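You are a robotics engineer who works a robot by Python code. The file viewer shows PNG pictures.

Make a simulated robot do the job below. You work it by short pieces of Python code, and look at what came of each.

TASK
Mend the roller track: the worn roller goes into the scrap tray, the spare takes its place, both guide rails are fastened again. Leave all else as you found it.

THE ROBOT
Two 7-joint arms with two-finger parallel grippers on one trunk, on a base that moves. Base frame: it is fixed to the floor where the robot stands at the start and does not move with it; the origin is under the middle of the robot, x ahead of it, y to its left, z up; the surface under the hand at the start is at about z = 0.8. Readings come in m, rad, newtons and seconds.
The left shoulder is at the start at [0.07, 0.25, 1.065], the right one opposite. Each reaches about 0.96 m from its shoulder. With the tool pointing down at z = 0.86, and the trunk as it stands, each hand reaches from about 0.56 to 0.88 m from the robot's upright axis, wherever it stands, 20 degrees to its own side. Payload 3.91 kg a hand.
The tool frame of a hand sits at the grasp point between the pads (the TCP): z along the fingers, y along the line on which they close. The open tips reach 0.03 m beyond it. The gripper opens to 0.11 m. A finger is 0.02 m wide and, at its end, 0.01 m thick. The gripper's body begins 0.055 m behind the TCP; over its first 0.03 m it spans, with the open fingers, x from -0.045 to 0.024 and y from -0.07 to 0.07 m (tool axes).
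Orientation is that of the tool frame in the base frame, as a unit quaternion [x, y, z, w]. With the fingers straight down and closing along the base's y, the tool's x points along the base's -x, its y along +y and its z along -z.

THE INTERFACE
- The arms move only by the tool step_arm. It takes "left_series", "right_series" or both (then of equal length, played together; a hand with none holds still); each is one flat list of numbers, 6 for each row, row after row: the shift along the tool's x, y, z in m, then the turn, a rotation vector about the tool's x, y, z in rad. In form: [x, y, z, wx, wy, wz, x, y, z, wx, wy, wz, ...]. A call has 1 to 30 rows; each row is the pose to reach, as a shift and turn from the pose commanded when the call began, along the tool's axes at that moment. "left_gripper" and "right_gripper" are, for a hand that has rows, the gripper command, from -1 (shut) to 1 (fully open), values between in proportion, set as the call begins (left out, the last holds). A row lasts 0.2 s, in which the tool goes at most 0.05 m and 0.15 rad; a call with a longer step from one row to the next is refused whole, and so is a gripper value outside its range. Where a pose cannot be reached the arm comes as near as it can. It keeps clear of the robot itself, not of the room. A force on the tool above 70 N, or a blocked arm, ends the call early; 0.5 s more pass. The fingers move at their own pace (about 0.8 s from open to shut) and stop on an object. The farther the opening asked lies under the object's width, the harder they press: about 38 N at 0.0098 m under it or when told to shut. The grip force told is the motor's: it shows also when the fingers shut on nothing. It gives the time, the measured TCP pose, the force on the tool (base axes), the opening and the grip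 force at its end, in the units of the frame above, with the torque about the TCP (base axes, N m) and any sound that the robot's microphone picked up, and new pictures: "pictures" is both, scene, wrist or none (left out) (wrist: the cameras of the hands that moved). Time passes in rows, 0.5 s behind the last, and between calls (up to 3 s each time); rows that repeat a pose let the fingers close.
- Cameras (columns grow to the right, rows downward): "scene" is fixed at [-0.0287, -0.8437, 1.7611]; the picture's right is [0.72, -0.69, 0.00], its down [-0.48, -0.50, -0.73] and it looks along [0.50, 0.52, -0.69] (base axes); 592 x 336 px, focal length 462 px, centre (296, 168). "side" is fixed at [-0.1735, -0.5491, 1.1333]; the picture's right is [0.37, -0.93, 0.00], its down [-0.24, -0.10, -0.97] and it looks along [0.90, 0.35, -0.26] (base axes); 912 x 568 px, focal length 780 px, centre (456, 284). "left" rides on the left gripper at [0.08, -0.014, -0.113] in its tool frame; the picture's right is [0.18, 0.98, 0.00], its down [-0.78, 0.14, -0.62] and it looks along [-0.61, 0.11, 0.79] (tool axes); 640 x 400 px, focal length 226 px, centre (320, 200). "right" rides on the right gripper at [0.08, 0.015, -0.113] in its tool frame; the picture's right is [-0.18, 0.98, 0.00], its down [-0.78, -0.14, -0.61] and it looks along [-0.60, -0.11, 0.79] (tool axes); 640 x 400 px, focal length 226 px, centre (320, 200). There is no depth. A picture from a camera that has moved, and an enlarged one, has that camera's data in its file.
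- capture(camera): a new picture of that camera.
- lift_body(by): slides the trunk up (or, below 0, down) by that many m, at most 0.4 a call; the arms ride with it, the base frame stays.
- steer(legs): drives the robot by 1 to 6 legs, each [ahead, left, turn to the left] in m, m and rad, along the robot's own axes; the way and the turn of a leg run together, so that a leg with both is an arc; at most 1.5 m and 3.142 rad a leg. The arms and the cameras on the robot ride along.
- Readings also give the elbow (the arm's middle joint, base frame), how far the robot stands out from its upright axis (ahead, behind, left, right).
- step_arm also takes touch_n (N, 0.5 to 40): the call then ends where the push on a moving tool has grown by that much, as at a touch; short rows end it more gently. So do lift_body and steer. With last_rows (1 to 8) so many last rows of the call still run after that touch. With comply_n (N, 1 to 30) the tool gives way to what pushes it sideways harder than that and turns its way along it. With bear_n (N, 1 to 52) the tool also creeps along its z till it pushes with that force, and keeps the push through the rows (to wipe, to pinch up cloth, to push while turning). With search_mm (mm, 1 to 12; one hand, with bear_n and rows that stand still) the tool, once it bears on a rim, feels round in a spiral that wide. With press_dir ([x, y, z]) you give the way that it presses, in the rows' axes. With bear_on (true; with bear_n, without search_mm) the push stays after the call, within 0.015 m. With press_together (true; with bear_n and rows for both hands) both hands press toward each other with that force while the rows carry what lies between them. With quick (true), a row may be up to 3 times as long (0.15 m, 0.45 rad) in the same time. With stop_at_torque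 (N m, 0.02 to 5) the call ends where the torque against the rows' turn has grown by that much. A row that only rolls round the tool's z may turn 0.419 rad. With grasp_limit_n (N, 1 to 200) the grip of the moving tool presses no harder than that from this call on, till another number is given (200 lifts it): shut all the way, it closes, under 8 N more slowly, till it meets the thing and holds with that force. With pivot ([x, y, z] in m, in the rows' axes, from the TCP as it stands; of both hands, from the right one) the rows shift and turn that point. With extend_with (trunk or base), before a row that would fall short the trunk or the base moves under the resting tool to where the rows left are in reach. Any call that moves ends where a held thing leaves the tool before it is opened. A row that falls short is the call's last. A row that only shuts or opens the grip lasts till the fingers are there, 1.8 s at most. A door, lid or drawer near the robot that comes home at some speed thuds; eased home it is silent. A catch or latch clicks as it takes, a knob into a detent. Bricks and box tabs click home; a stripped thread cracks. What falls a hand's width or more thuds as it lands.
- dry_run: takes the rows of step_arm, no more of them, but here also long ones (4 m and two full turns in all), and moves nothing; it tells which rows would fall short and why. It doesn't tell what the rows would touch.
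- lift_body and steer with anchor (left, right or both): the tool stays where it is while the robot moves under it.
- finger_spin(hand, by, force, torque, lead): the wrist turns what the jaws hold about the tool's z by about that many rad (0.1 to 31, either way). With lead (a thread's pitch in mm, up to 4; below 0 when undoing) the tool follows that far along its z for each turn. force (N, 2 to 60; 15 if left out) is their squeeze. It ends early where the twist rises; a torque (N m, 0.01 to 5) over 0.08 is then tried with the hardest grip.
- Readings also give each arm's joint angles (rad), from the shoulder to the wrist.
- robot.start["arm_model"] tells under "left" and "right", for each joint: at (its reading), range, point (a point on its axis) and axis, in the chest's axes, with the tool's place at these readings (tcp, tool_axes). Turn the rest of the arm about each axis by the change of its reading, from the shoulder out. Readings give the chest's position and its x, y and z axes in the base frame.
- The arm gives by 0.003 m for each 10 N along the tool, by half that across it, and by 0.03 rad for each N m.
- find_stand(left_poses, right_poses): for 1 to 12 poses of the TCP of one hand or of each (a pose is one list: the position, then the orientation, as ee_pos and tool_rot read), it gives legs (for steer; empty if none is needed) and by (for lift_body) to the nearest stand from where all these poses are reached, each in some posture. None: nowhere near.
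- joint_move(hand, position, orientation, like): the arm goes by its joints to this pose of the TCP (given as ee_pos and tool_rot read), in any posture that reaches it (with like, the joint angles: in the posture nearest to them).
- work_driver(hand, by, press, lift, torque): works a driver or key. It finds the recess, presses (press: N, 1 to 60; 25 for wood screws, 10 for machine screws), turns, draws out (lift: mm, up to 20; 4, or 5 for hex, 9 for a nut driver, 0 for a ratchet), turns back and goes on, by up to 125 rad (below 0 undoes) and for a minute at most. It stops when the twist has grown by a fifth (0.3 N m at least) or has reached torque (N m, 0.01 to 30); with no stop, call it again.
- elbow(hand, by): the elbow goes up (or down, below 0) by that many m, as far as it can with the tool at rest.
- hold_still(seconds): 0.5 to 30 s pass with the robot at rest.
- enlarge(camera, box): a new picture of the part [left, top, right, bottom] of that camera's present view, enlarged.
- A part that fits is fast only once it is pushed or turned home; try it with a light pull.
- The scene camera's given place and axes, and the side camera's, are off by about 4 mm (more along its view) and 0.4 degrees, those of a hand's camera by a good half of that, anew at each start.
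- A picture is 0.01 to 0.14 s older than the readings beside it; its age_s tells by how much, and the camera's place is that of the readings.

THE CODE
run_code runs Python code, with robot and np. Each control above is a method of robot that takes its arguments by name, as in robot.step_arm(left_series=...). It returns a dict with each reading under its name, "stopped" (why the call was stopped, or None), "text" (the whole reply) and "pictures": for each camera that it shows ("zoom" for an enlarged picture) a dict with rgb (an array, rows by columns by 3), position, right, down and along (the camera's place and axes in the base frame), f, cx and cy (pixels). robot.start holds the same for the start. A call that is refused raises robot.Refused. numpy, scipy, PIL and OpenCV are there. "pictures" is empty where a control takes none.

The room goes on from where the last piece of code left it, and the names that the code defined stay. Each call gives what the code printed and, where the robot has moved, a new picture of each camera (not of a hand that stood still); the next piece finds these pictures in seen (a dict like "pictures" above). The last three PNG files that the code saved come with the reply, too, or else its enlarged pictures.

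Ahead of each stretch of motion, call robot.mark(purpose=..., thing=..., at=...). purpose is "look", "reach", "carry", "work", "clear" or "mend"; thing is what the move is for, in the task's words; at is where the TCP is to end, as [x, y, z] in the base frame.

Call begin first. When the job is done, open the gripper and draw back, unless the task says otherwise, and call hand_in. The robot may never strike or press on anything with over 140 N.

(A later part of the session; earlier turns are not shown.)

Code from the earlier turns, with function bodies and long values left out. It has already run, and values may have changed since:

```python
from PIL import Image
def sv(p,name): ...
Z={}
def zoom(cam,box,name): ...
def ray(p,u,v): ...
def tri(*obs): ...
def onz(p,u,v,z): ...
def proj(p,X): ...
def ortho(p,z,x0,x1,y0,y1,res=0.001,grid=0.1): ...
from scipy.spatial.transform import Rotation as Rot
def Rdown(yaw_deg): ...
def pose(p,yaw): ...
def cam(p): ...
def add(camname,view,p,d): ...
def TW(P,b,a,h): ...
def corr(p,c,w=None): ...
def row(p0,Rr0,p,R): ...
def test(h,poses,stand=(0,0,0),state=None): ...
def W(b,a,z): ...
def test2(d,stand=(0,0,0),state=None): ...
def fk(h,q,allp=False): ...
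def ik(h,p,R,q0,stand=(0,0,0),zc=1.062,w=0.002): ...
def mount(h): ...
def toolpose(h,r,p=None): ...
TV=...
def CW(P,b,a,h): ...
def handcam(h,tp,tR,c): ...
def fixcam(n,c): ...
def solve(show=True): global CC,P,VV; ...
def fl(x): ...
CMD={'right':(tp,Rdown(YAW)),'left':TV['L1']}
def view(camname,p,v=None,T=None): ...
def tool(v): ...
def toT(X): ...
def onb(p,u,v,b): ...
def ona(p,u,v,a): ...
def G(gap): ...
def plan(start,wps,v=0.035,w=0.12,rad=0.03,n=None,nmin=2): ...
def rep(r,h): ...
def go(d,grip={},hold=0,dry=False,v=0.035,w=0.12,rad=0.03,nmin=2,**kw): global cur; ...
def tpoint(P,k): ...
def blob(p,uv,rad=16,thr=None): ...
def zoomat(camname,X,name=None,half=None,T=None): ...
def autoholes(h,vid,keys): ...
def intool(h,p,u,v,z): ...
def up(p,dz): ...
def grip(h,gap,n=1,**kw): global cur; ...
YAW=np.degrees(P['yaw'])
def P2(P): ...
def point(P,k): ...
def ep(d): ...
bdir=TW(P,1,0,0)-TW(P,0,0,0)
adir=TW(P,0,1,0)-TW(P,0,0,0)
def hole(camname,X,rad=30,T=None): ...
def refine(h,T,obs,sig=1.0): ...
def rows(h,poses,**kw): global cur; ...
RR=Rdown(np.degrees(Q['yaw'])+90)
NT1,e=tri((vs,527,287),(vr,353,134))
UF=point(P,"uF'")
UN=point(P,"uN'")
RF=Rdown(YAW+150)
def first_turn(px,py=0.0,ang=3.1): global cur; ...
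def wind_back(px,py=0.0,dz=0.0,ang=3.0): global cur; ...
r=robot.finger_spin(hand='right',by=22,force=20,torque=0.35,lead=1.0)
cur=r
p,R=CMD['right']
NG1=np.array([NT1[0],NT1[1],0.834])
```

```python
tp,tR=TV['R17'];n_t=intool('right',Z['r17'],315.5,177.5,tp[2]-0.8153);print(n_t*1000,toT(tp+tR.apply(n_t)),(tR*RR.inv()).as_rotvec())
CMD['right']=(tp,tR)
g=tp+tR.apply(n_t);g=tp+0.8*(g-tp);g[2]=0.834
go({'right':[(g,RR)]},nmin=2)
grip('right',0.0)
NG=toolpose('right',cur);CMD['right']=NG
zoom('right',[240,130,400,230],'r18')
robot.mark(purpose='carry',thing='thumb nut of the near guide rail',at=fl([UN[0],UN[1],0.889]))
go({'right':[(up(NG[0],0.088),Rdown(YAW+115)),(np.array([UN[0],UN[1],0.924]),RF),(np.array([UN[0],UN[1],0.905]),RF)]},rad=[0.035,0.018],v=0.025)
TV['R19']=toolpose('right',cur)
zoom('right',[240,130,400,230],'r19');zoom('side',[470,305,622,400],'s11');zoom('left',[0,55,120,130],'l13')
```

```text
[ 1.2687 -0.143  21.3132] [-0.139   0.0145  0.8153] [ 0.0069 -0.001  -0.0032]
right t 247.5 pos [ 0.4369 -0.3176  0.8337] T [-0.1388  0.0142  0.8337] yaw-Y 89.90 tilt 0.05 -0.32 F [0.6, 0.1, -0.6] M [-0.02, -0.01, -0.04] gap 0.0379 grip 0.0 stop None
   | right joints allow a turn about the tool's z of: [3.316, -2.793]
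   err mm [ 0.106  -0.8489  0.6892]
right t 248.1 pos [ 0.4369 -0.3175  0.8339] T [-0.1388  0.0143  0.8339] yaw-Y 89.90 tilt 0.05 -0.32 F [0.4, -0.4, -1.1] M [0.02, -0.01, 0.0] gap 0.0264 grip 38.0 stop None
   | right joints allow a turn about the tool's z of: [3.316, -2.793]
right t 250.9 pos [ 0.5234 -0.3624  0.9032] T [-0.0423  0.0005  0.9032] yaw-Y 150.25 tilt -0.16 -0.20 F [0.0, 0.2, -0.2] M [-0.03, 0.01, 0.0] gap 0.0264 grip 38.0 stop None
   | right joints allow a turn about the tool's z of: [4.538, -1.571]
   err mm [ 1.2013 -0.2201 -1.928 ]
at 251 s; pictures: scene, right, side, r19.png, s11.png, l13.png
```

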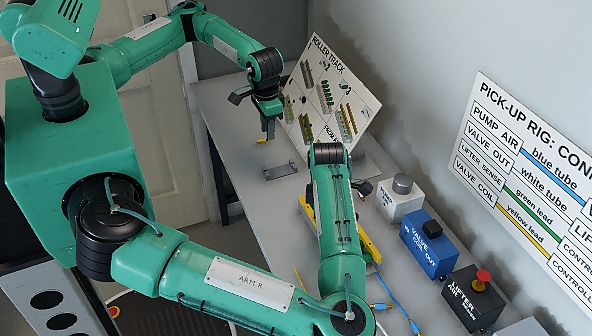

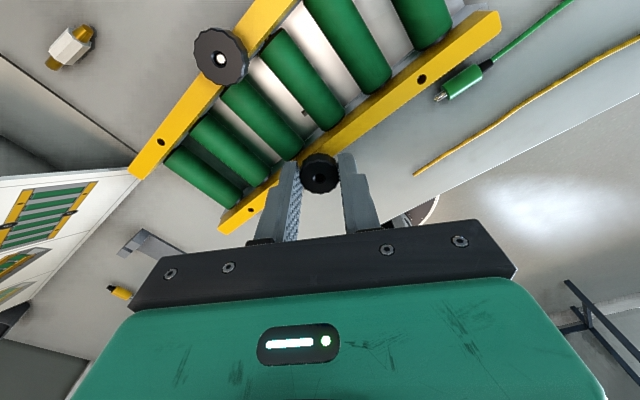

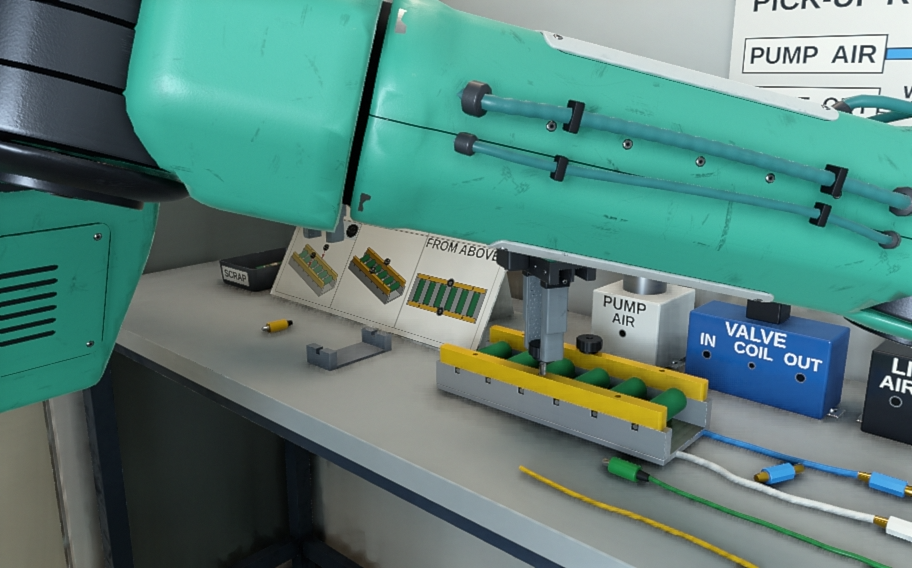

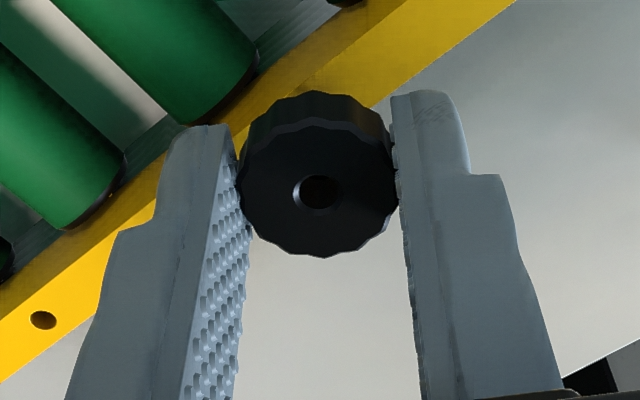

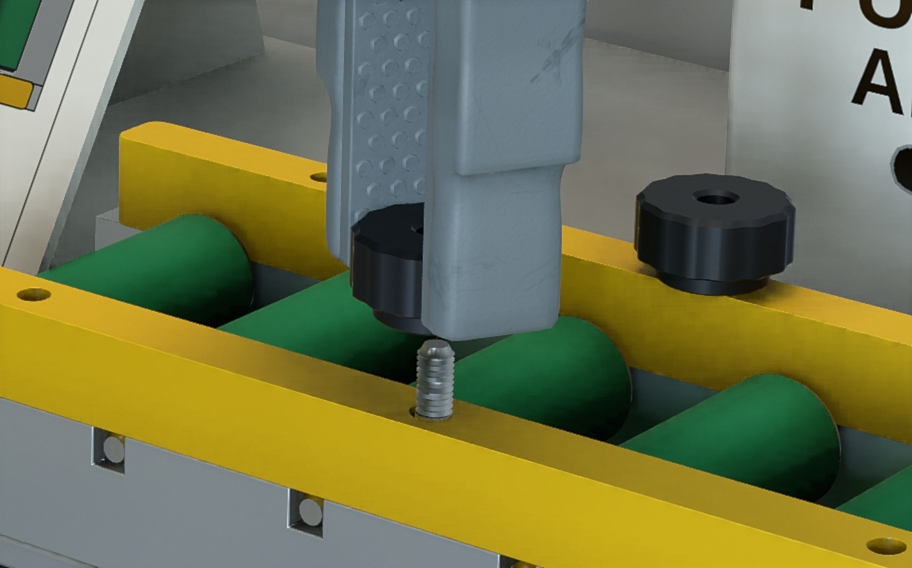

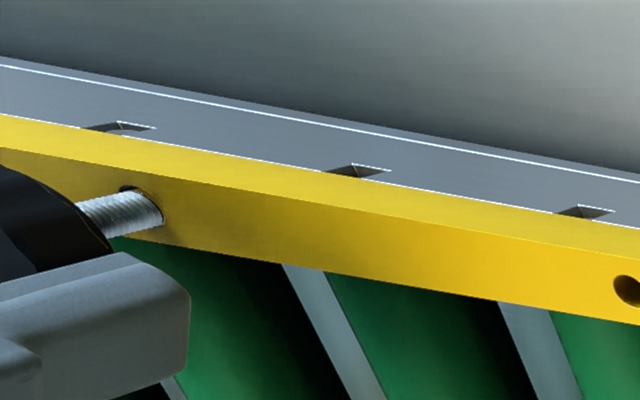

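```python
vs=view('side',Z['s11'])
hL=onz(vs,34,294.5,0.8523);hR=onz(vs,887,546,0.8523);print('near holes',onb(vs,34,294.5,-.043),onb(vs,887,546,-.043),'stud',onb(vs,435.5,342.5,-.043),toT(UN))
obs=[]
for k,off in(("hFL'",0),("hNR'",0.0005)):
    z,vw=zoomat('right',point(P,k));uv=proj(vw,point(P,k));b=blob(z,uv,36);obs.append((z,point(P,k)+off*adir,b[0]))
obs.append((Z['r19'],point(P,"hNL'")+0.0005*adir,(43,320)))
Tn=refine('right',TV['R19'],obs,sig=2)
n_t=intool('right',Z['r19'],317,193.5,0.019);x=Tn[0]+Tn[1].apply(n_t)
print('in tool',n_t*1000,'nut',toT(x),(Tn[1]*RF.inv()).as_rotvec())
d=(x-vs['position'])@vs['along'];print('side pred',proj(vs,x),'left edge pred',proj(vs,x)[0]-0.014*vs['f']/d,'stud',proj(vs,UN))
```

```text
near holes [-0.043   0.085   0.8523] [-0.043  -0.0834  0.8526] stud [-0.043   0.0003  0.8646] [-0.043   0.0003  0.8644]
refine right [-0.0005  0.0005  0.0001 -0.      0.      0.0001] [-0.1  0.3  0.1  0.2  0.1 -0.5]
in tool [-0.4481 -0.1883 19.    ] nut [-0.0426  0.0011  0.8841] [-0.0037 -0.0023  0.0028]
side pred [436.4773 227.4993] left edge pred 350.0701338818593 stud [435.6433 343.9272]
at 251 s; pictures: 443_zoom.png, 446_zoom.png
```

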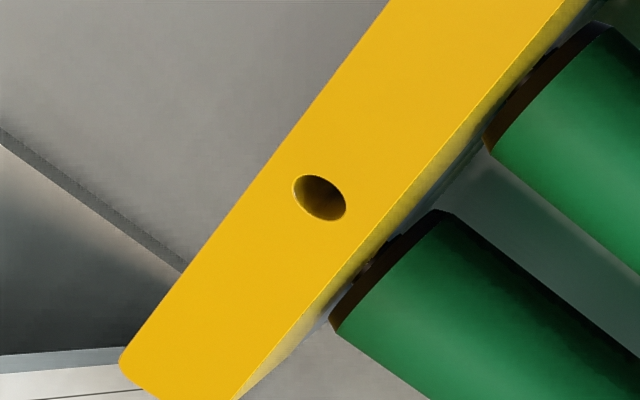

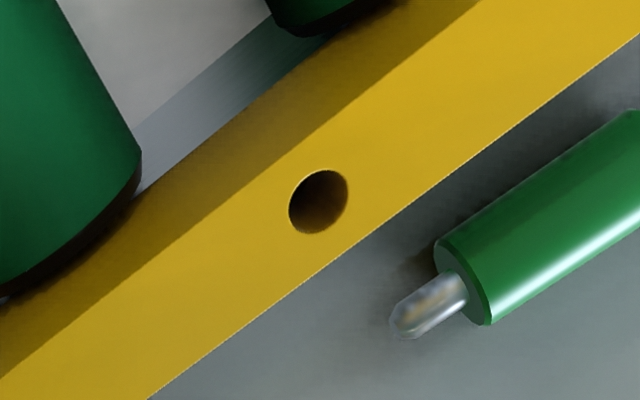

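```python
CMD['right']=Tn
p1=Tn[0]-0.0003*bdir-0.0009*adir;R1=Rot.from_rotvec([0.003,0.002,0])*Tn[1]
r=rows('right',[(up(p1,-z),R1) for z in(0.002,0.005,0.008,0.011,0.013,0.015,0.017,0.018)],touch_n=5)
zoom('right',[240,130,400,230],'b');zoom('side',[470,305,622,400],'a')
```

```text
right t 252.4 pos [ 0.5229 -0.3623  0.8968] T [-0.0428  0.0004  0.8968] yaw-Y 150.10 tilt 0.16 0.20 F [1.9, -0.8, 1.1] M [0.02, -0.08, -0.03] gap 0.0264 grip 37.9 stop stopped in row 5 (right hand): the force on the tool changed by as much as was asked; the commanded pose now lies on the row's line, as far along as the tool got
   | right joints allow a turn about the tool's z of: [4.538, -1.571]
   | stopped in row 5 (right hand): the force on the tool changed by as much as was asked; the commanded pose now lies on the row's line, as far along as the tool got
at 252 s; pictures: scene, right, side, b.png, a.png
```

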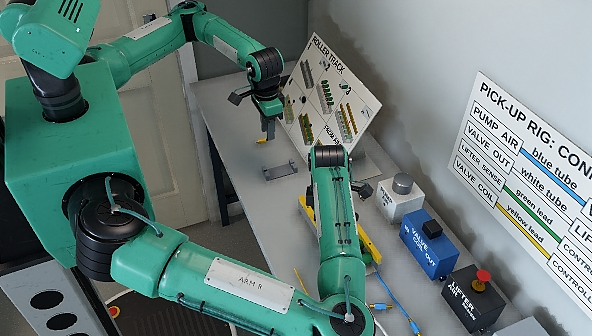

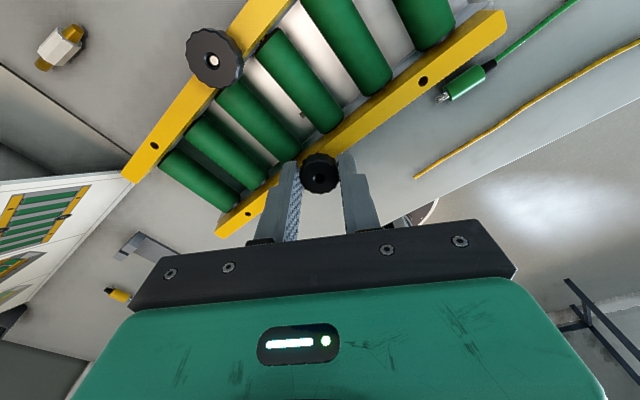

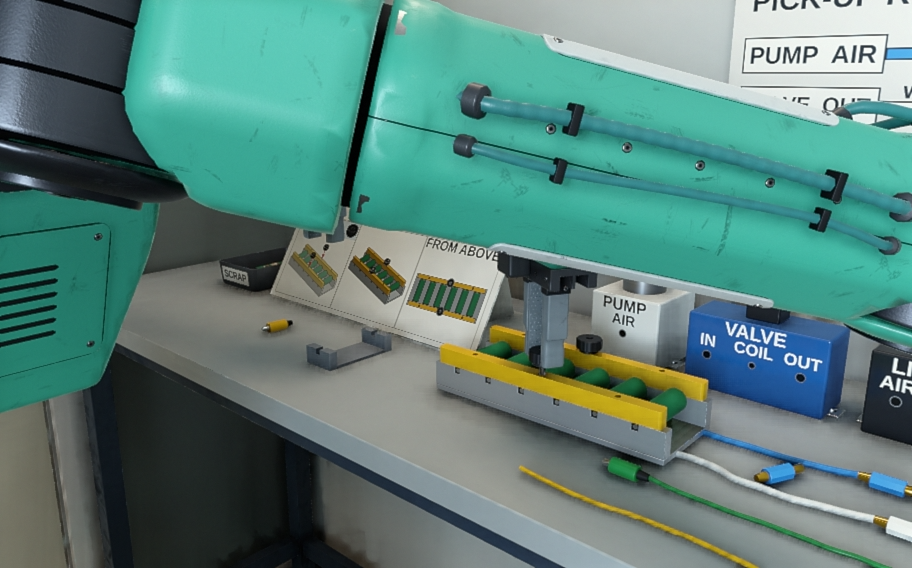

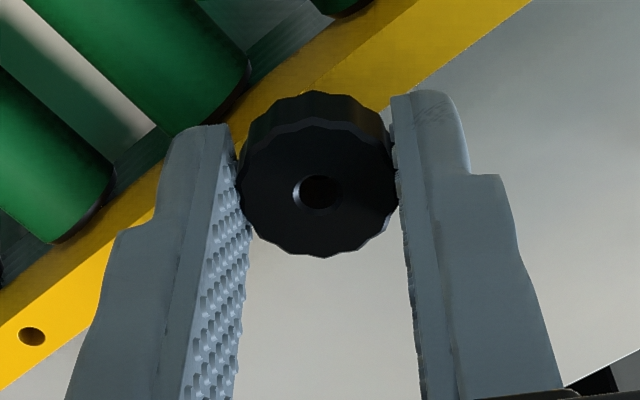

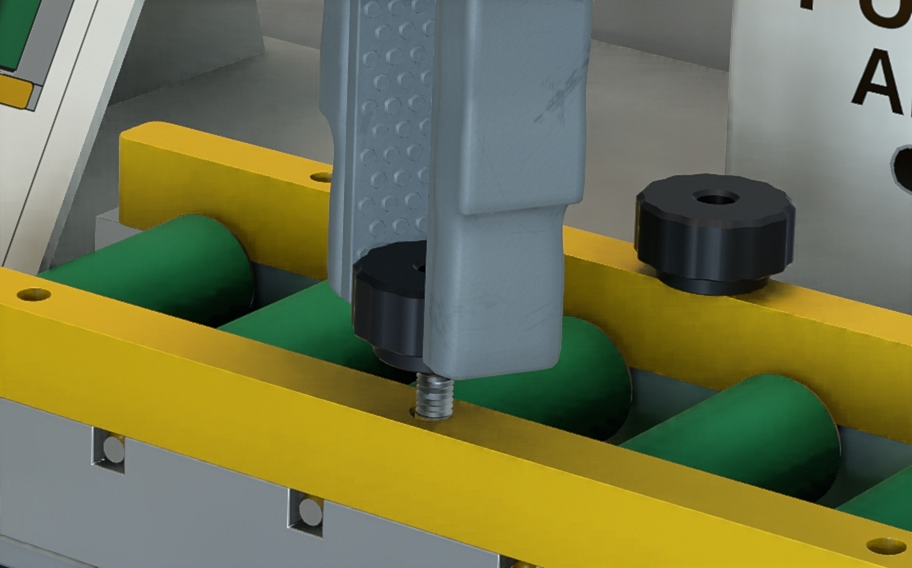

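```python
p,R=CMD['right'];p1=p+0.0007*bdir
r=rows('right',[(up(p1,-z),R) for z in(-0.0002,0.001,0.003,0.005,0.007,0.009,0.0105,0.0115)],touch_n=6)
zoom('right',[240,130,400,230],'b');zoom('side',[470,305,622,400],'a')
```

```text
right t 254.7 pos [ 0.5222 -0.3635  0.8888] T [-0.0431 -0.001   0.8888] yaw-Y 150.10 tilt 0.26 0.25 F [-0.4, -0.6, 0.3] M [-0.03, -0.04, -0.02] gap 0.0263 grip 37.4 stop stopped in row 8 (right hand): the force on the tool changed by as much as was asked; the commanded pose now lies on the row's line, as far along as the tool got
   | right joints allow a turn about the tool's z of: [4.538, -1.571]
   | stopped in row 8 (right hand): the force on the tool changed by as much as was asked; the commanded pose now lies on the row's line, as far along as the tool got
at 255 s; pictures: scene, right, side, b.png, a.png
```

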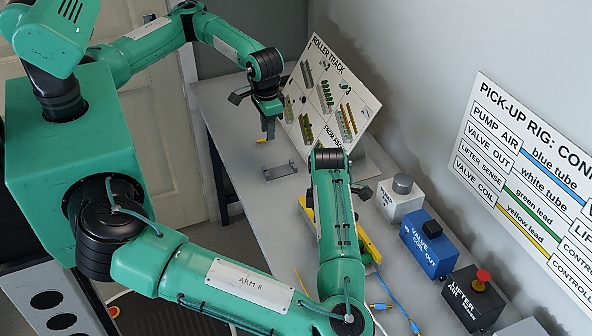

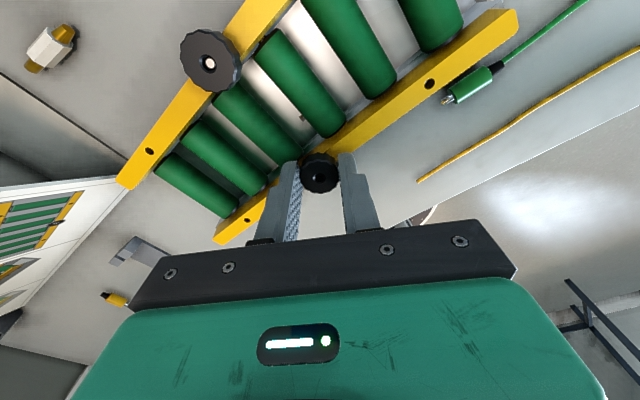

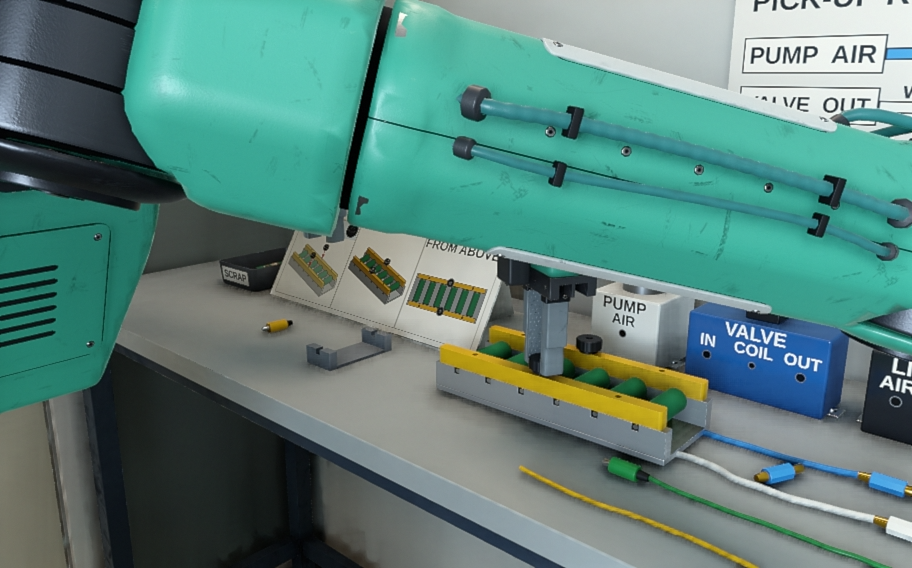

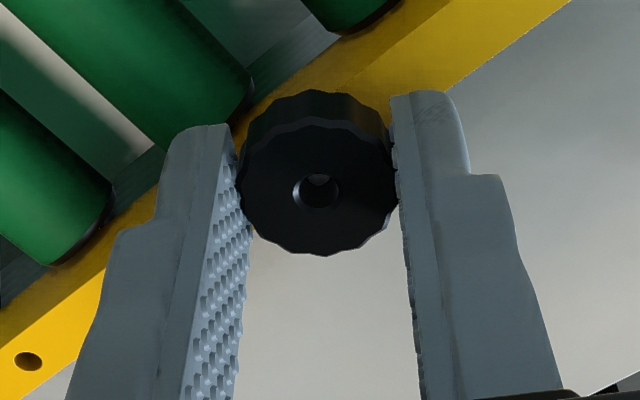

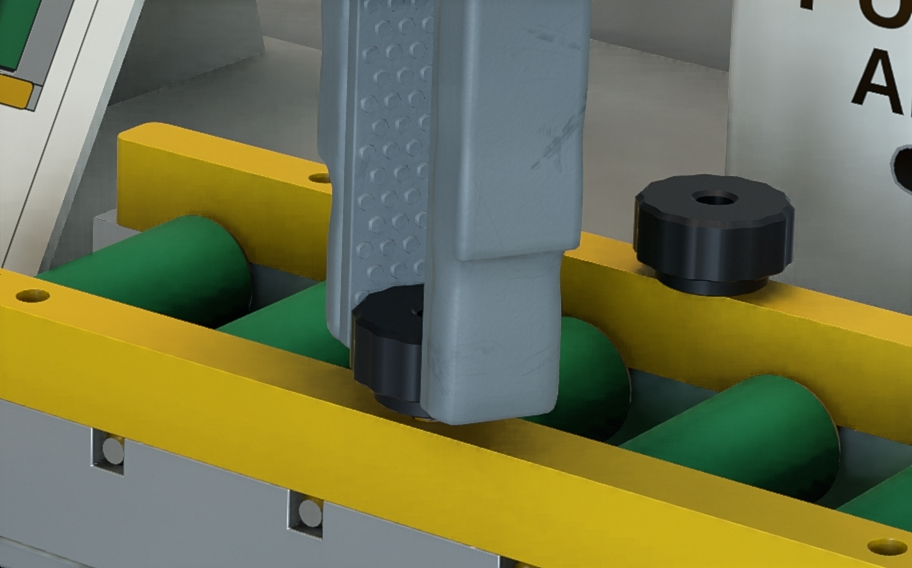

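```python
robot.mark(purpose='work',thing='thumb nut of the near guide rail',at=fl([UN[0],UN[1],0.885]))
r=first_turn(0.0)
if r and not r['stopped']:
    r=robot.finger_spin(hand='right',by=22,force=20,torque=0.35,lead=1.0);cur=r;rep(r,'right')
zoom('right',[240,130,400,230],'b');zoom('side',[470,305,622,400],'a');print(cur['right_elbow'],cur['right_joint angles'])
```

```text
right t 257.2 pos [ 0.5221 -0.3633  0.8884] T [-0.0432 -0.0008  0.8884] yaw-Y -27.24 tilt 0.11 0.05 F [-1.8, 1.0, 3.3] M [0.1, 0.06, 0.01] gap 0.0264 grip 38.3 stop None
   | right joints allow a turn about the tool's z of: [1.396, -4.712]
right t 319.0 pos [ 0.523  -0.3621  0.8868] T [-0.0428  0.0006  0.8868] yaw-Y -37.03 tilt 0.05 -0.10 F [0.2, -0.5, -0.5] M [0.01, 0.01, 0.0] gap 0.0414 grip 0.1 stop the twist at the wrist rose to the torque asked for
   | fingers rolled: 17.645
   | strokes: 11
   | stopped: the twist at the wrist rose to the torque asked for
[0.2579, -0.5869, 0.9507] [0.906, 0.628, -0.929, 1.981, 1.14, -1.946, 1.744]
at 319 s; pictures: scene, right, side, b.png, a.png
```

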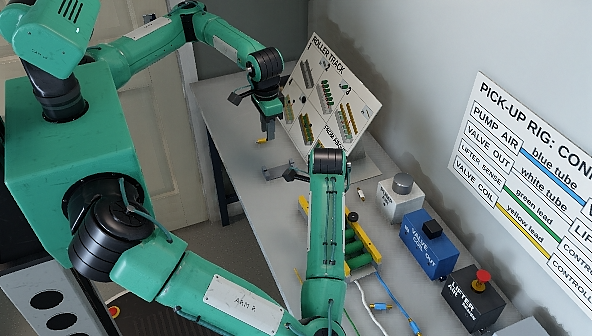

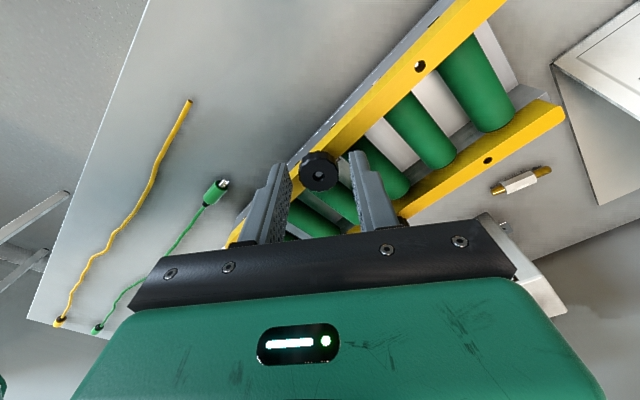

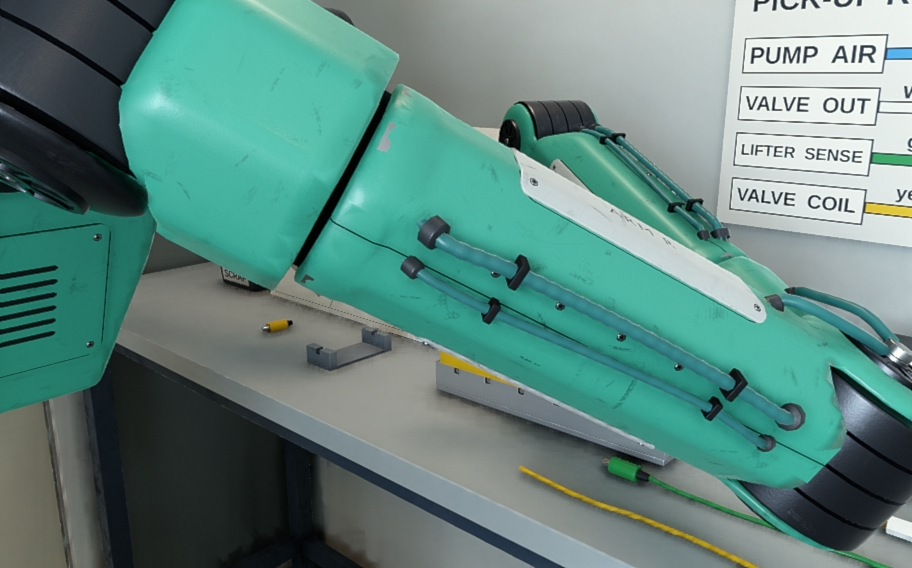

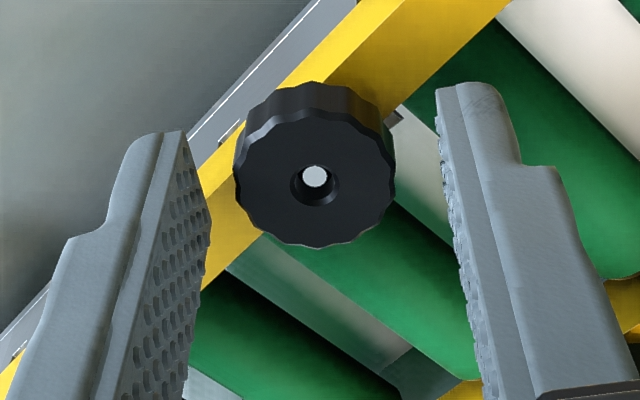

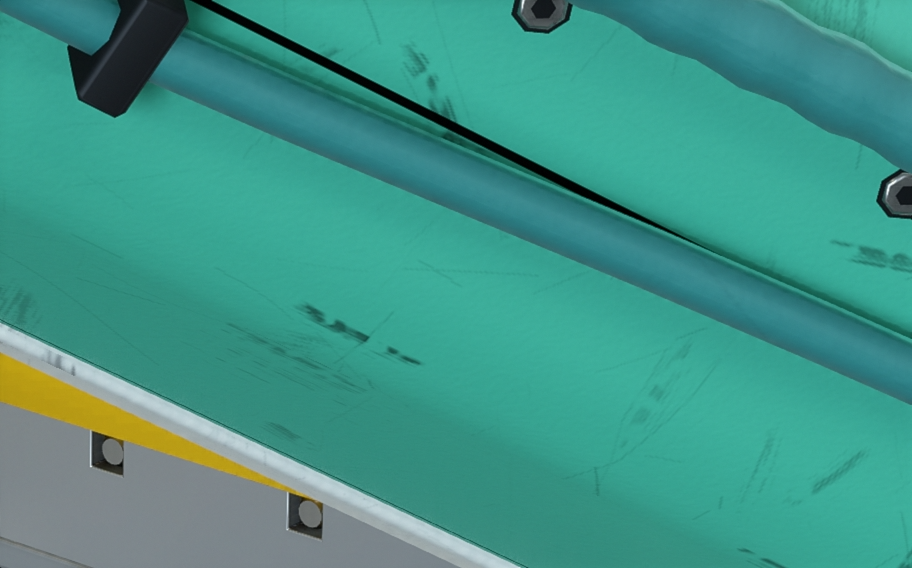

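```python
CMD['right']=toolpose('right',cur);p,R=CMD['right'];CMD['left']=toolpose('left',cur)
E=W(-0.09,-0.04,1.03)
robot.mark(purpose='clear',thing='roller track',at=fl(E))
go({'right':[(up(p,0.07),R),(E,Rdown(YAW-10))],'left':[CMD['left']]},grip={'right':0.11,'left':0.11},rad=0.04,v=0.03)
zoom('side',[420,300,730,480],'fin_side');zoom('side',[510,320,662,415],'fin_nuts');zoom('right',[210,90,450,240],'fin_top')
Image.fromarray(np.vstack([Z['s2']['rgb'][60:400],Z['fin_nuts']['rgb'][60:400]])).save('fin_nuts.png')
```

```text
right t 321.7 pos [ 0.4658 -0.3866  1.0309] T [-0.0887 -0.0414  1.0309] yaw-Y -9.68 tilt 0.08 0.14 F [1.2, 0.3, -0.5] M [0.01, 0.01, -0.02] gap 0.1094 grip 0.0 stop None
   | left joints allow a turn about the tool's z of: [1.222, -4.712]
   | right joints allow a turn about the tool's z of: [1.571, -4.363]
   err mm [ 0.8465 -1.2392  0.9891]
left t 321.7 pos [ 0.5937 -0.0806  0.9793] T [-0.0691  0.2897  0.9793] yaw-Y 0.17 tilt 0.21 0.15 F [0.3, -0.1, -0.6] M [0.0, 0.0, 0.01] gap 0.11 grip 0.0 stop None
   | left joints allow a turn about the tool's z of: [1.222, -4.712]
   | right joints allow a turn about the tool's z of: [1.571, -4.363]
   err mm [-0.9445 -1.0641 -0.287 ]
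at 322 s; pictures: scene, right, left, side, fin_side.png, fin_top.png, fin_nuts.png
```

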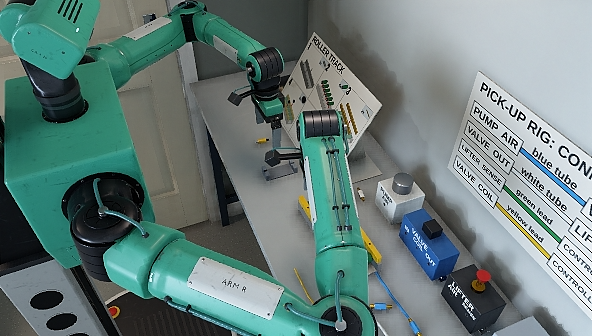

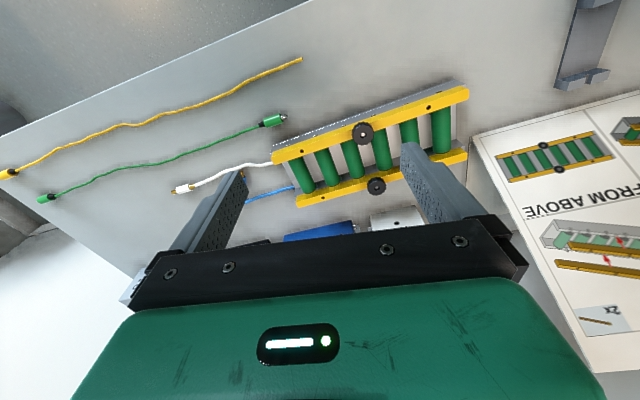

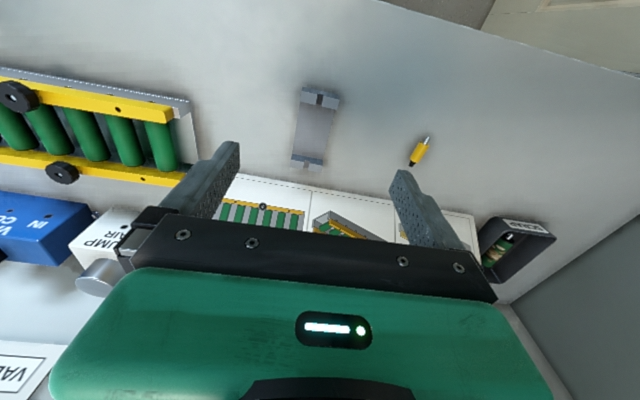

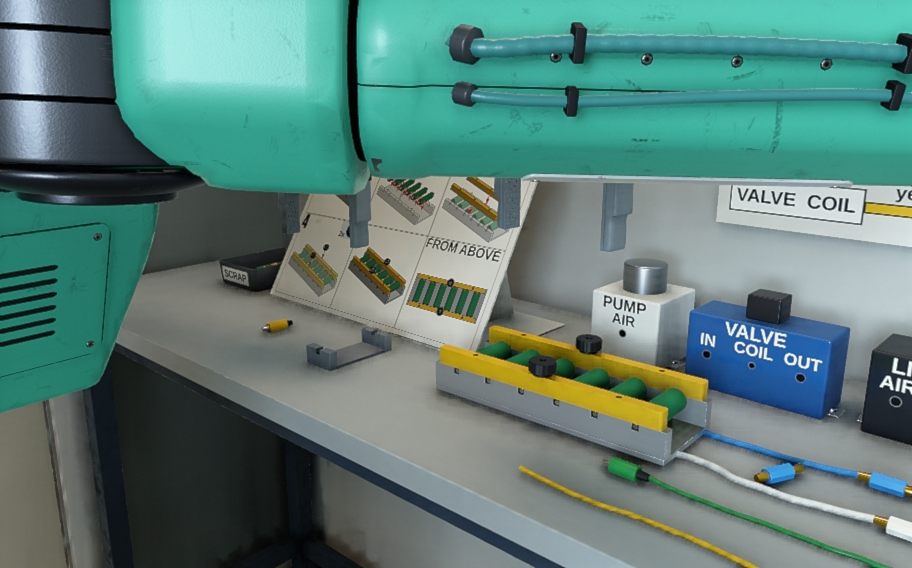

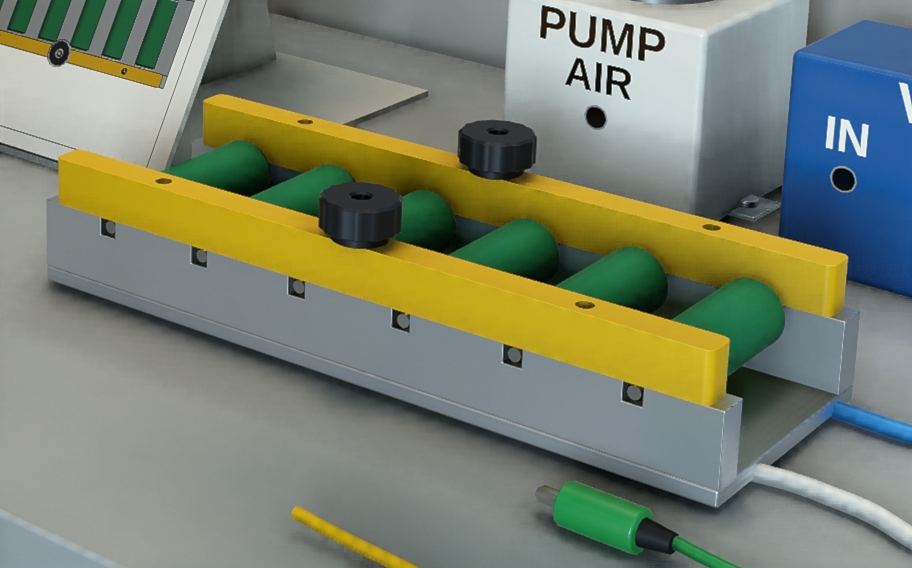

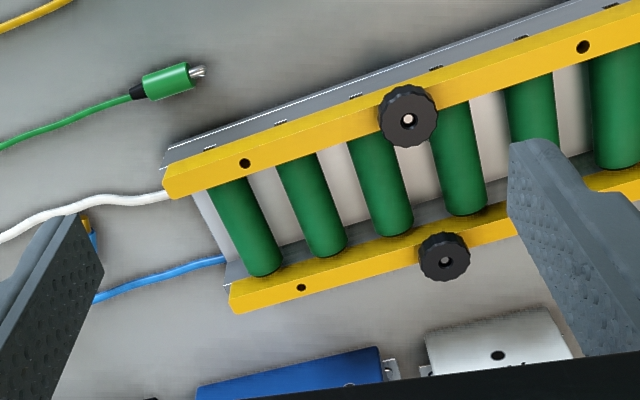

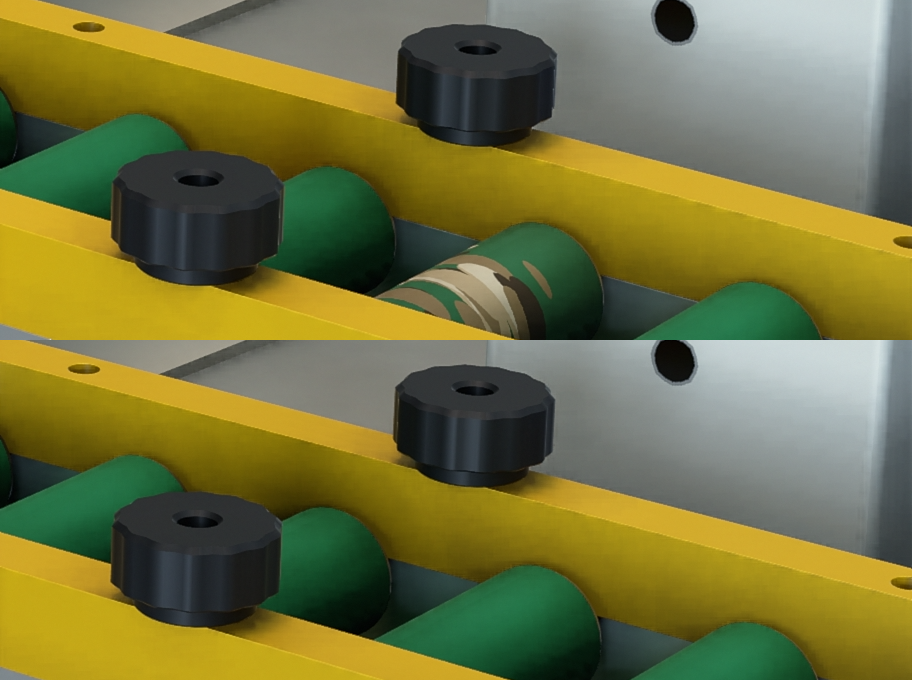

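Request:
hand_in()

```text
Handed in.
```

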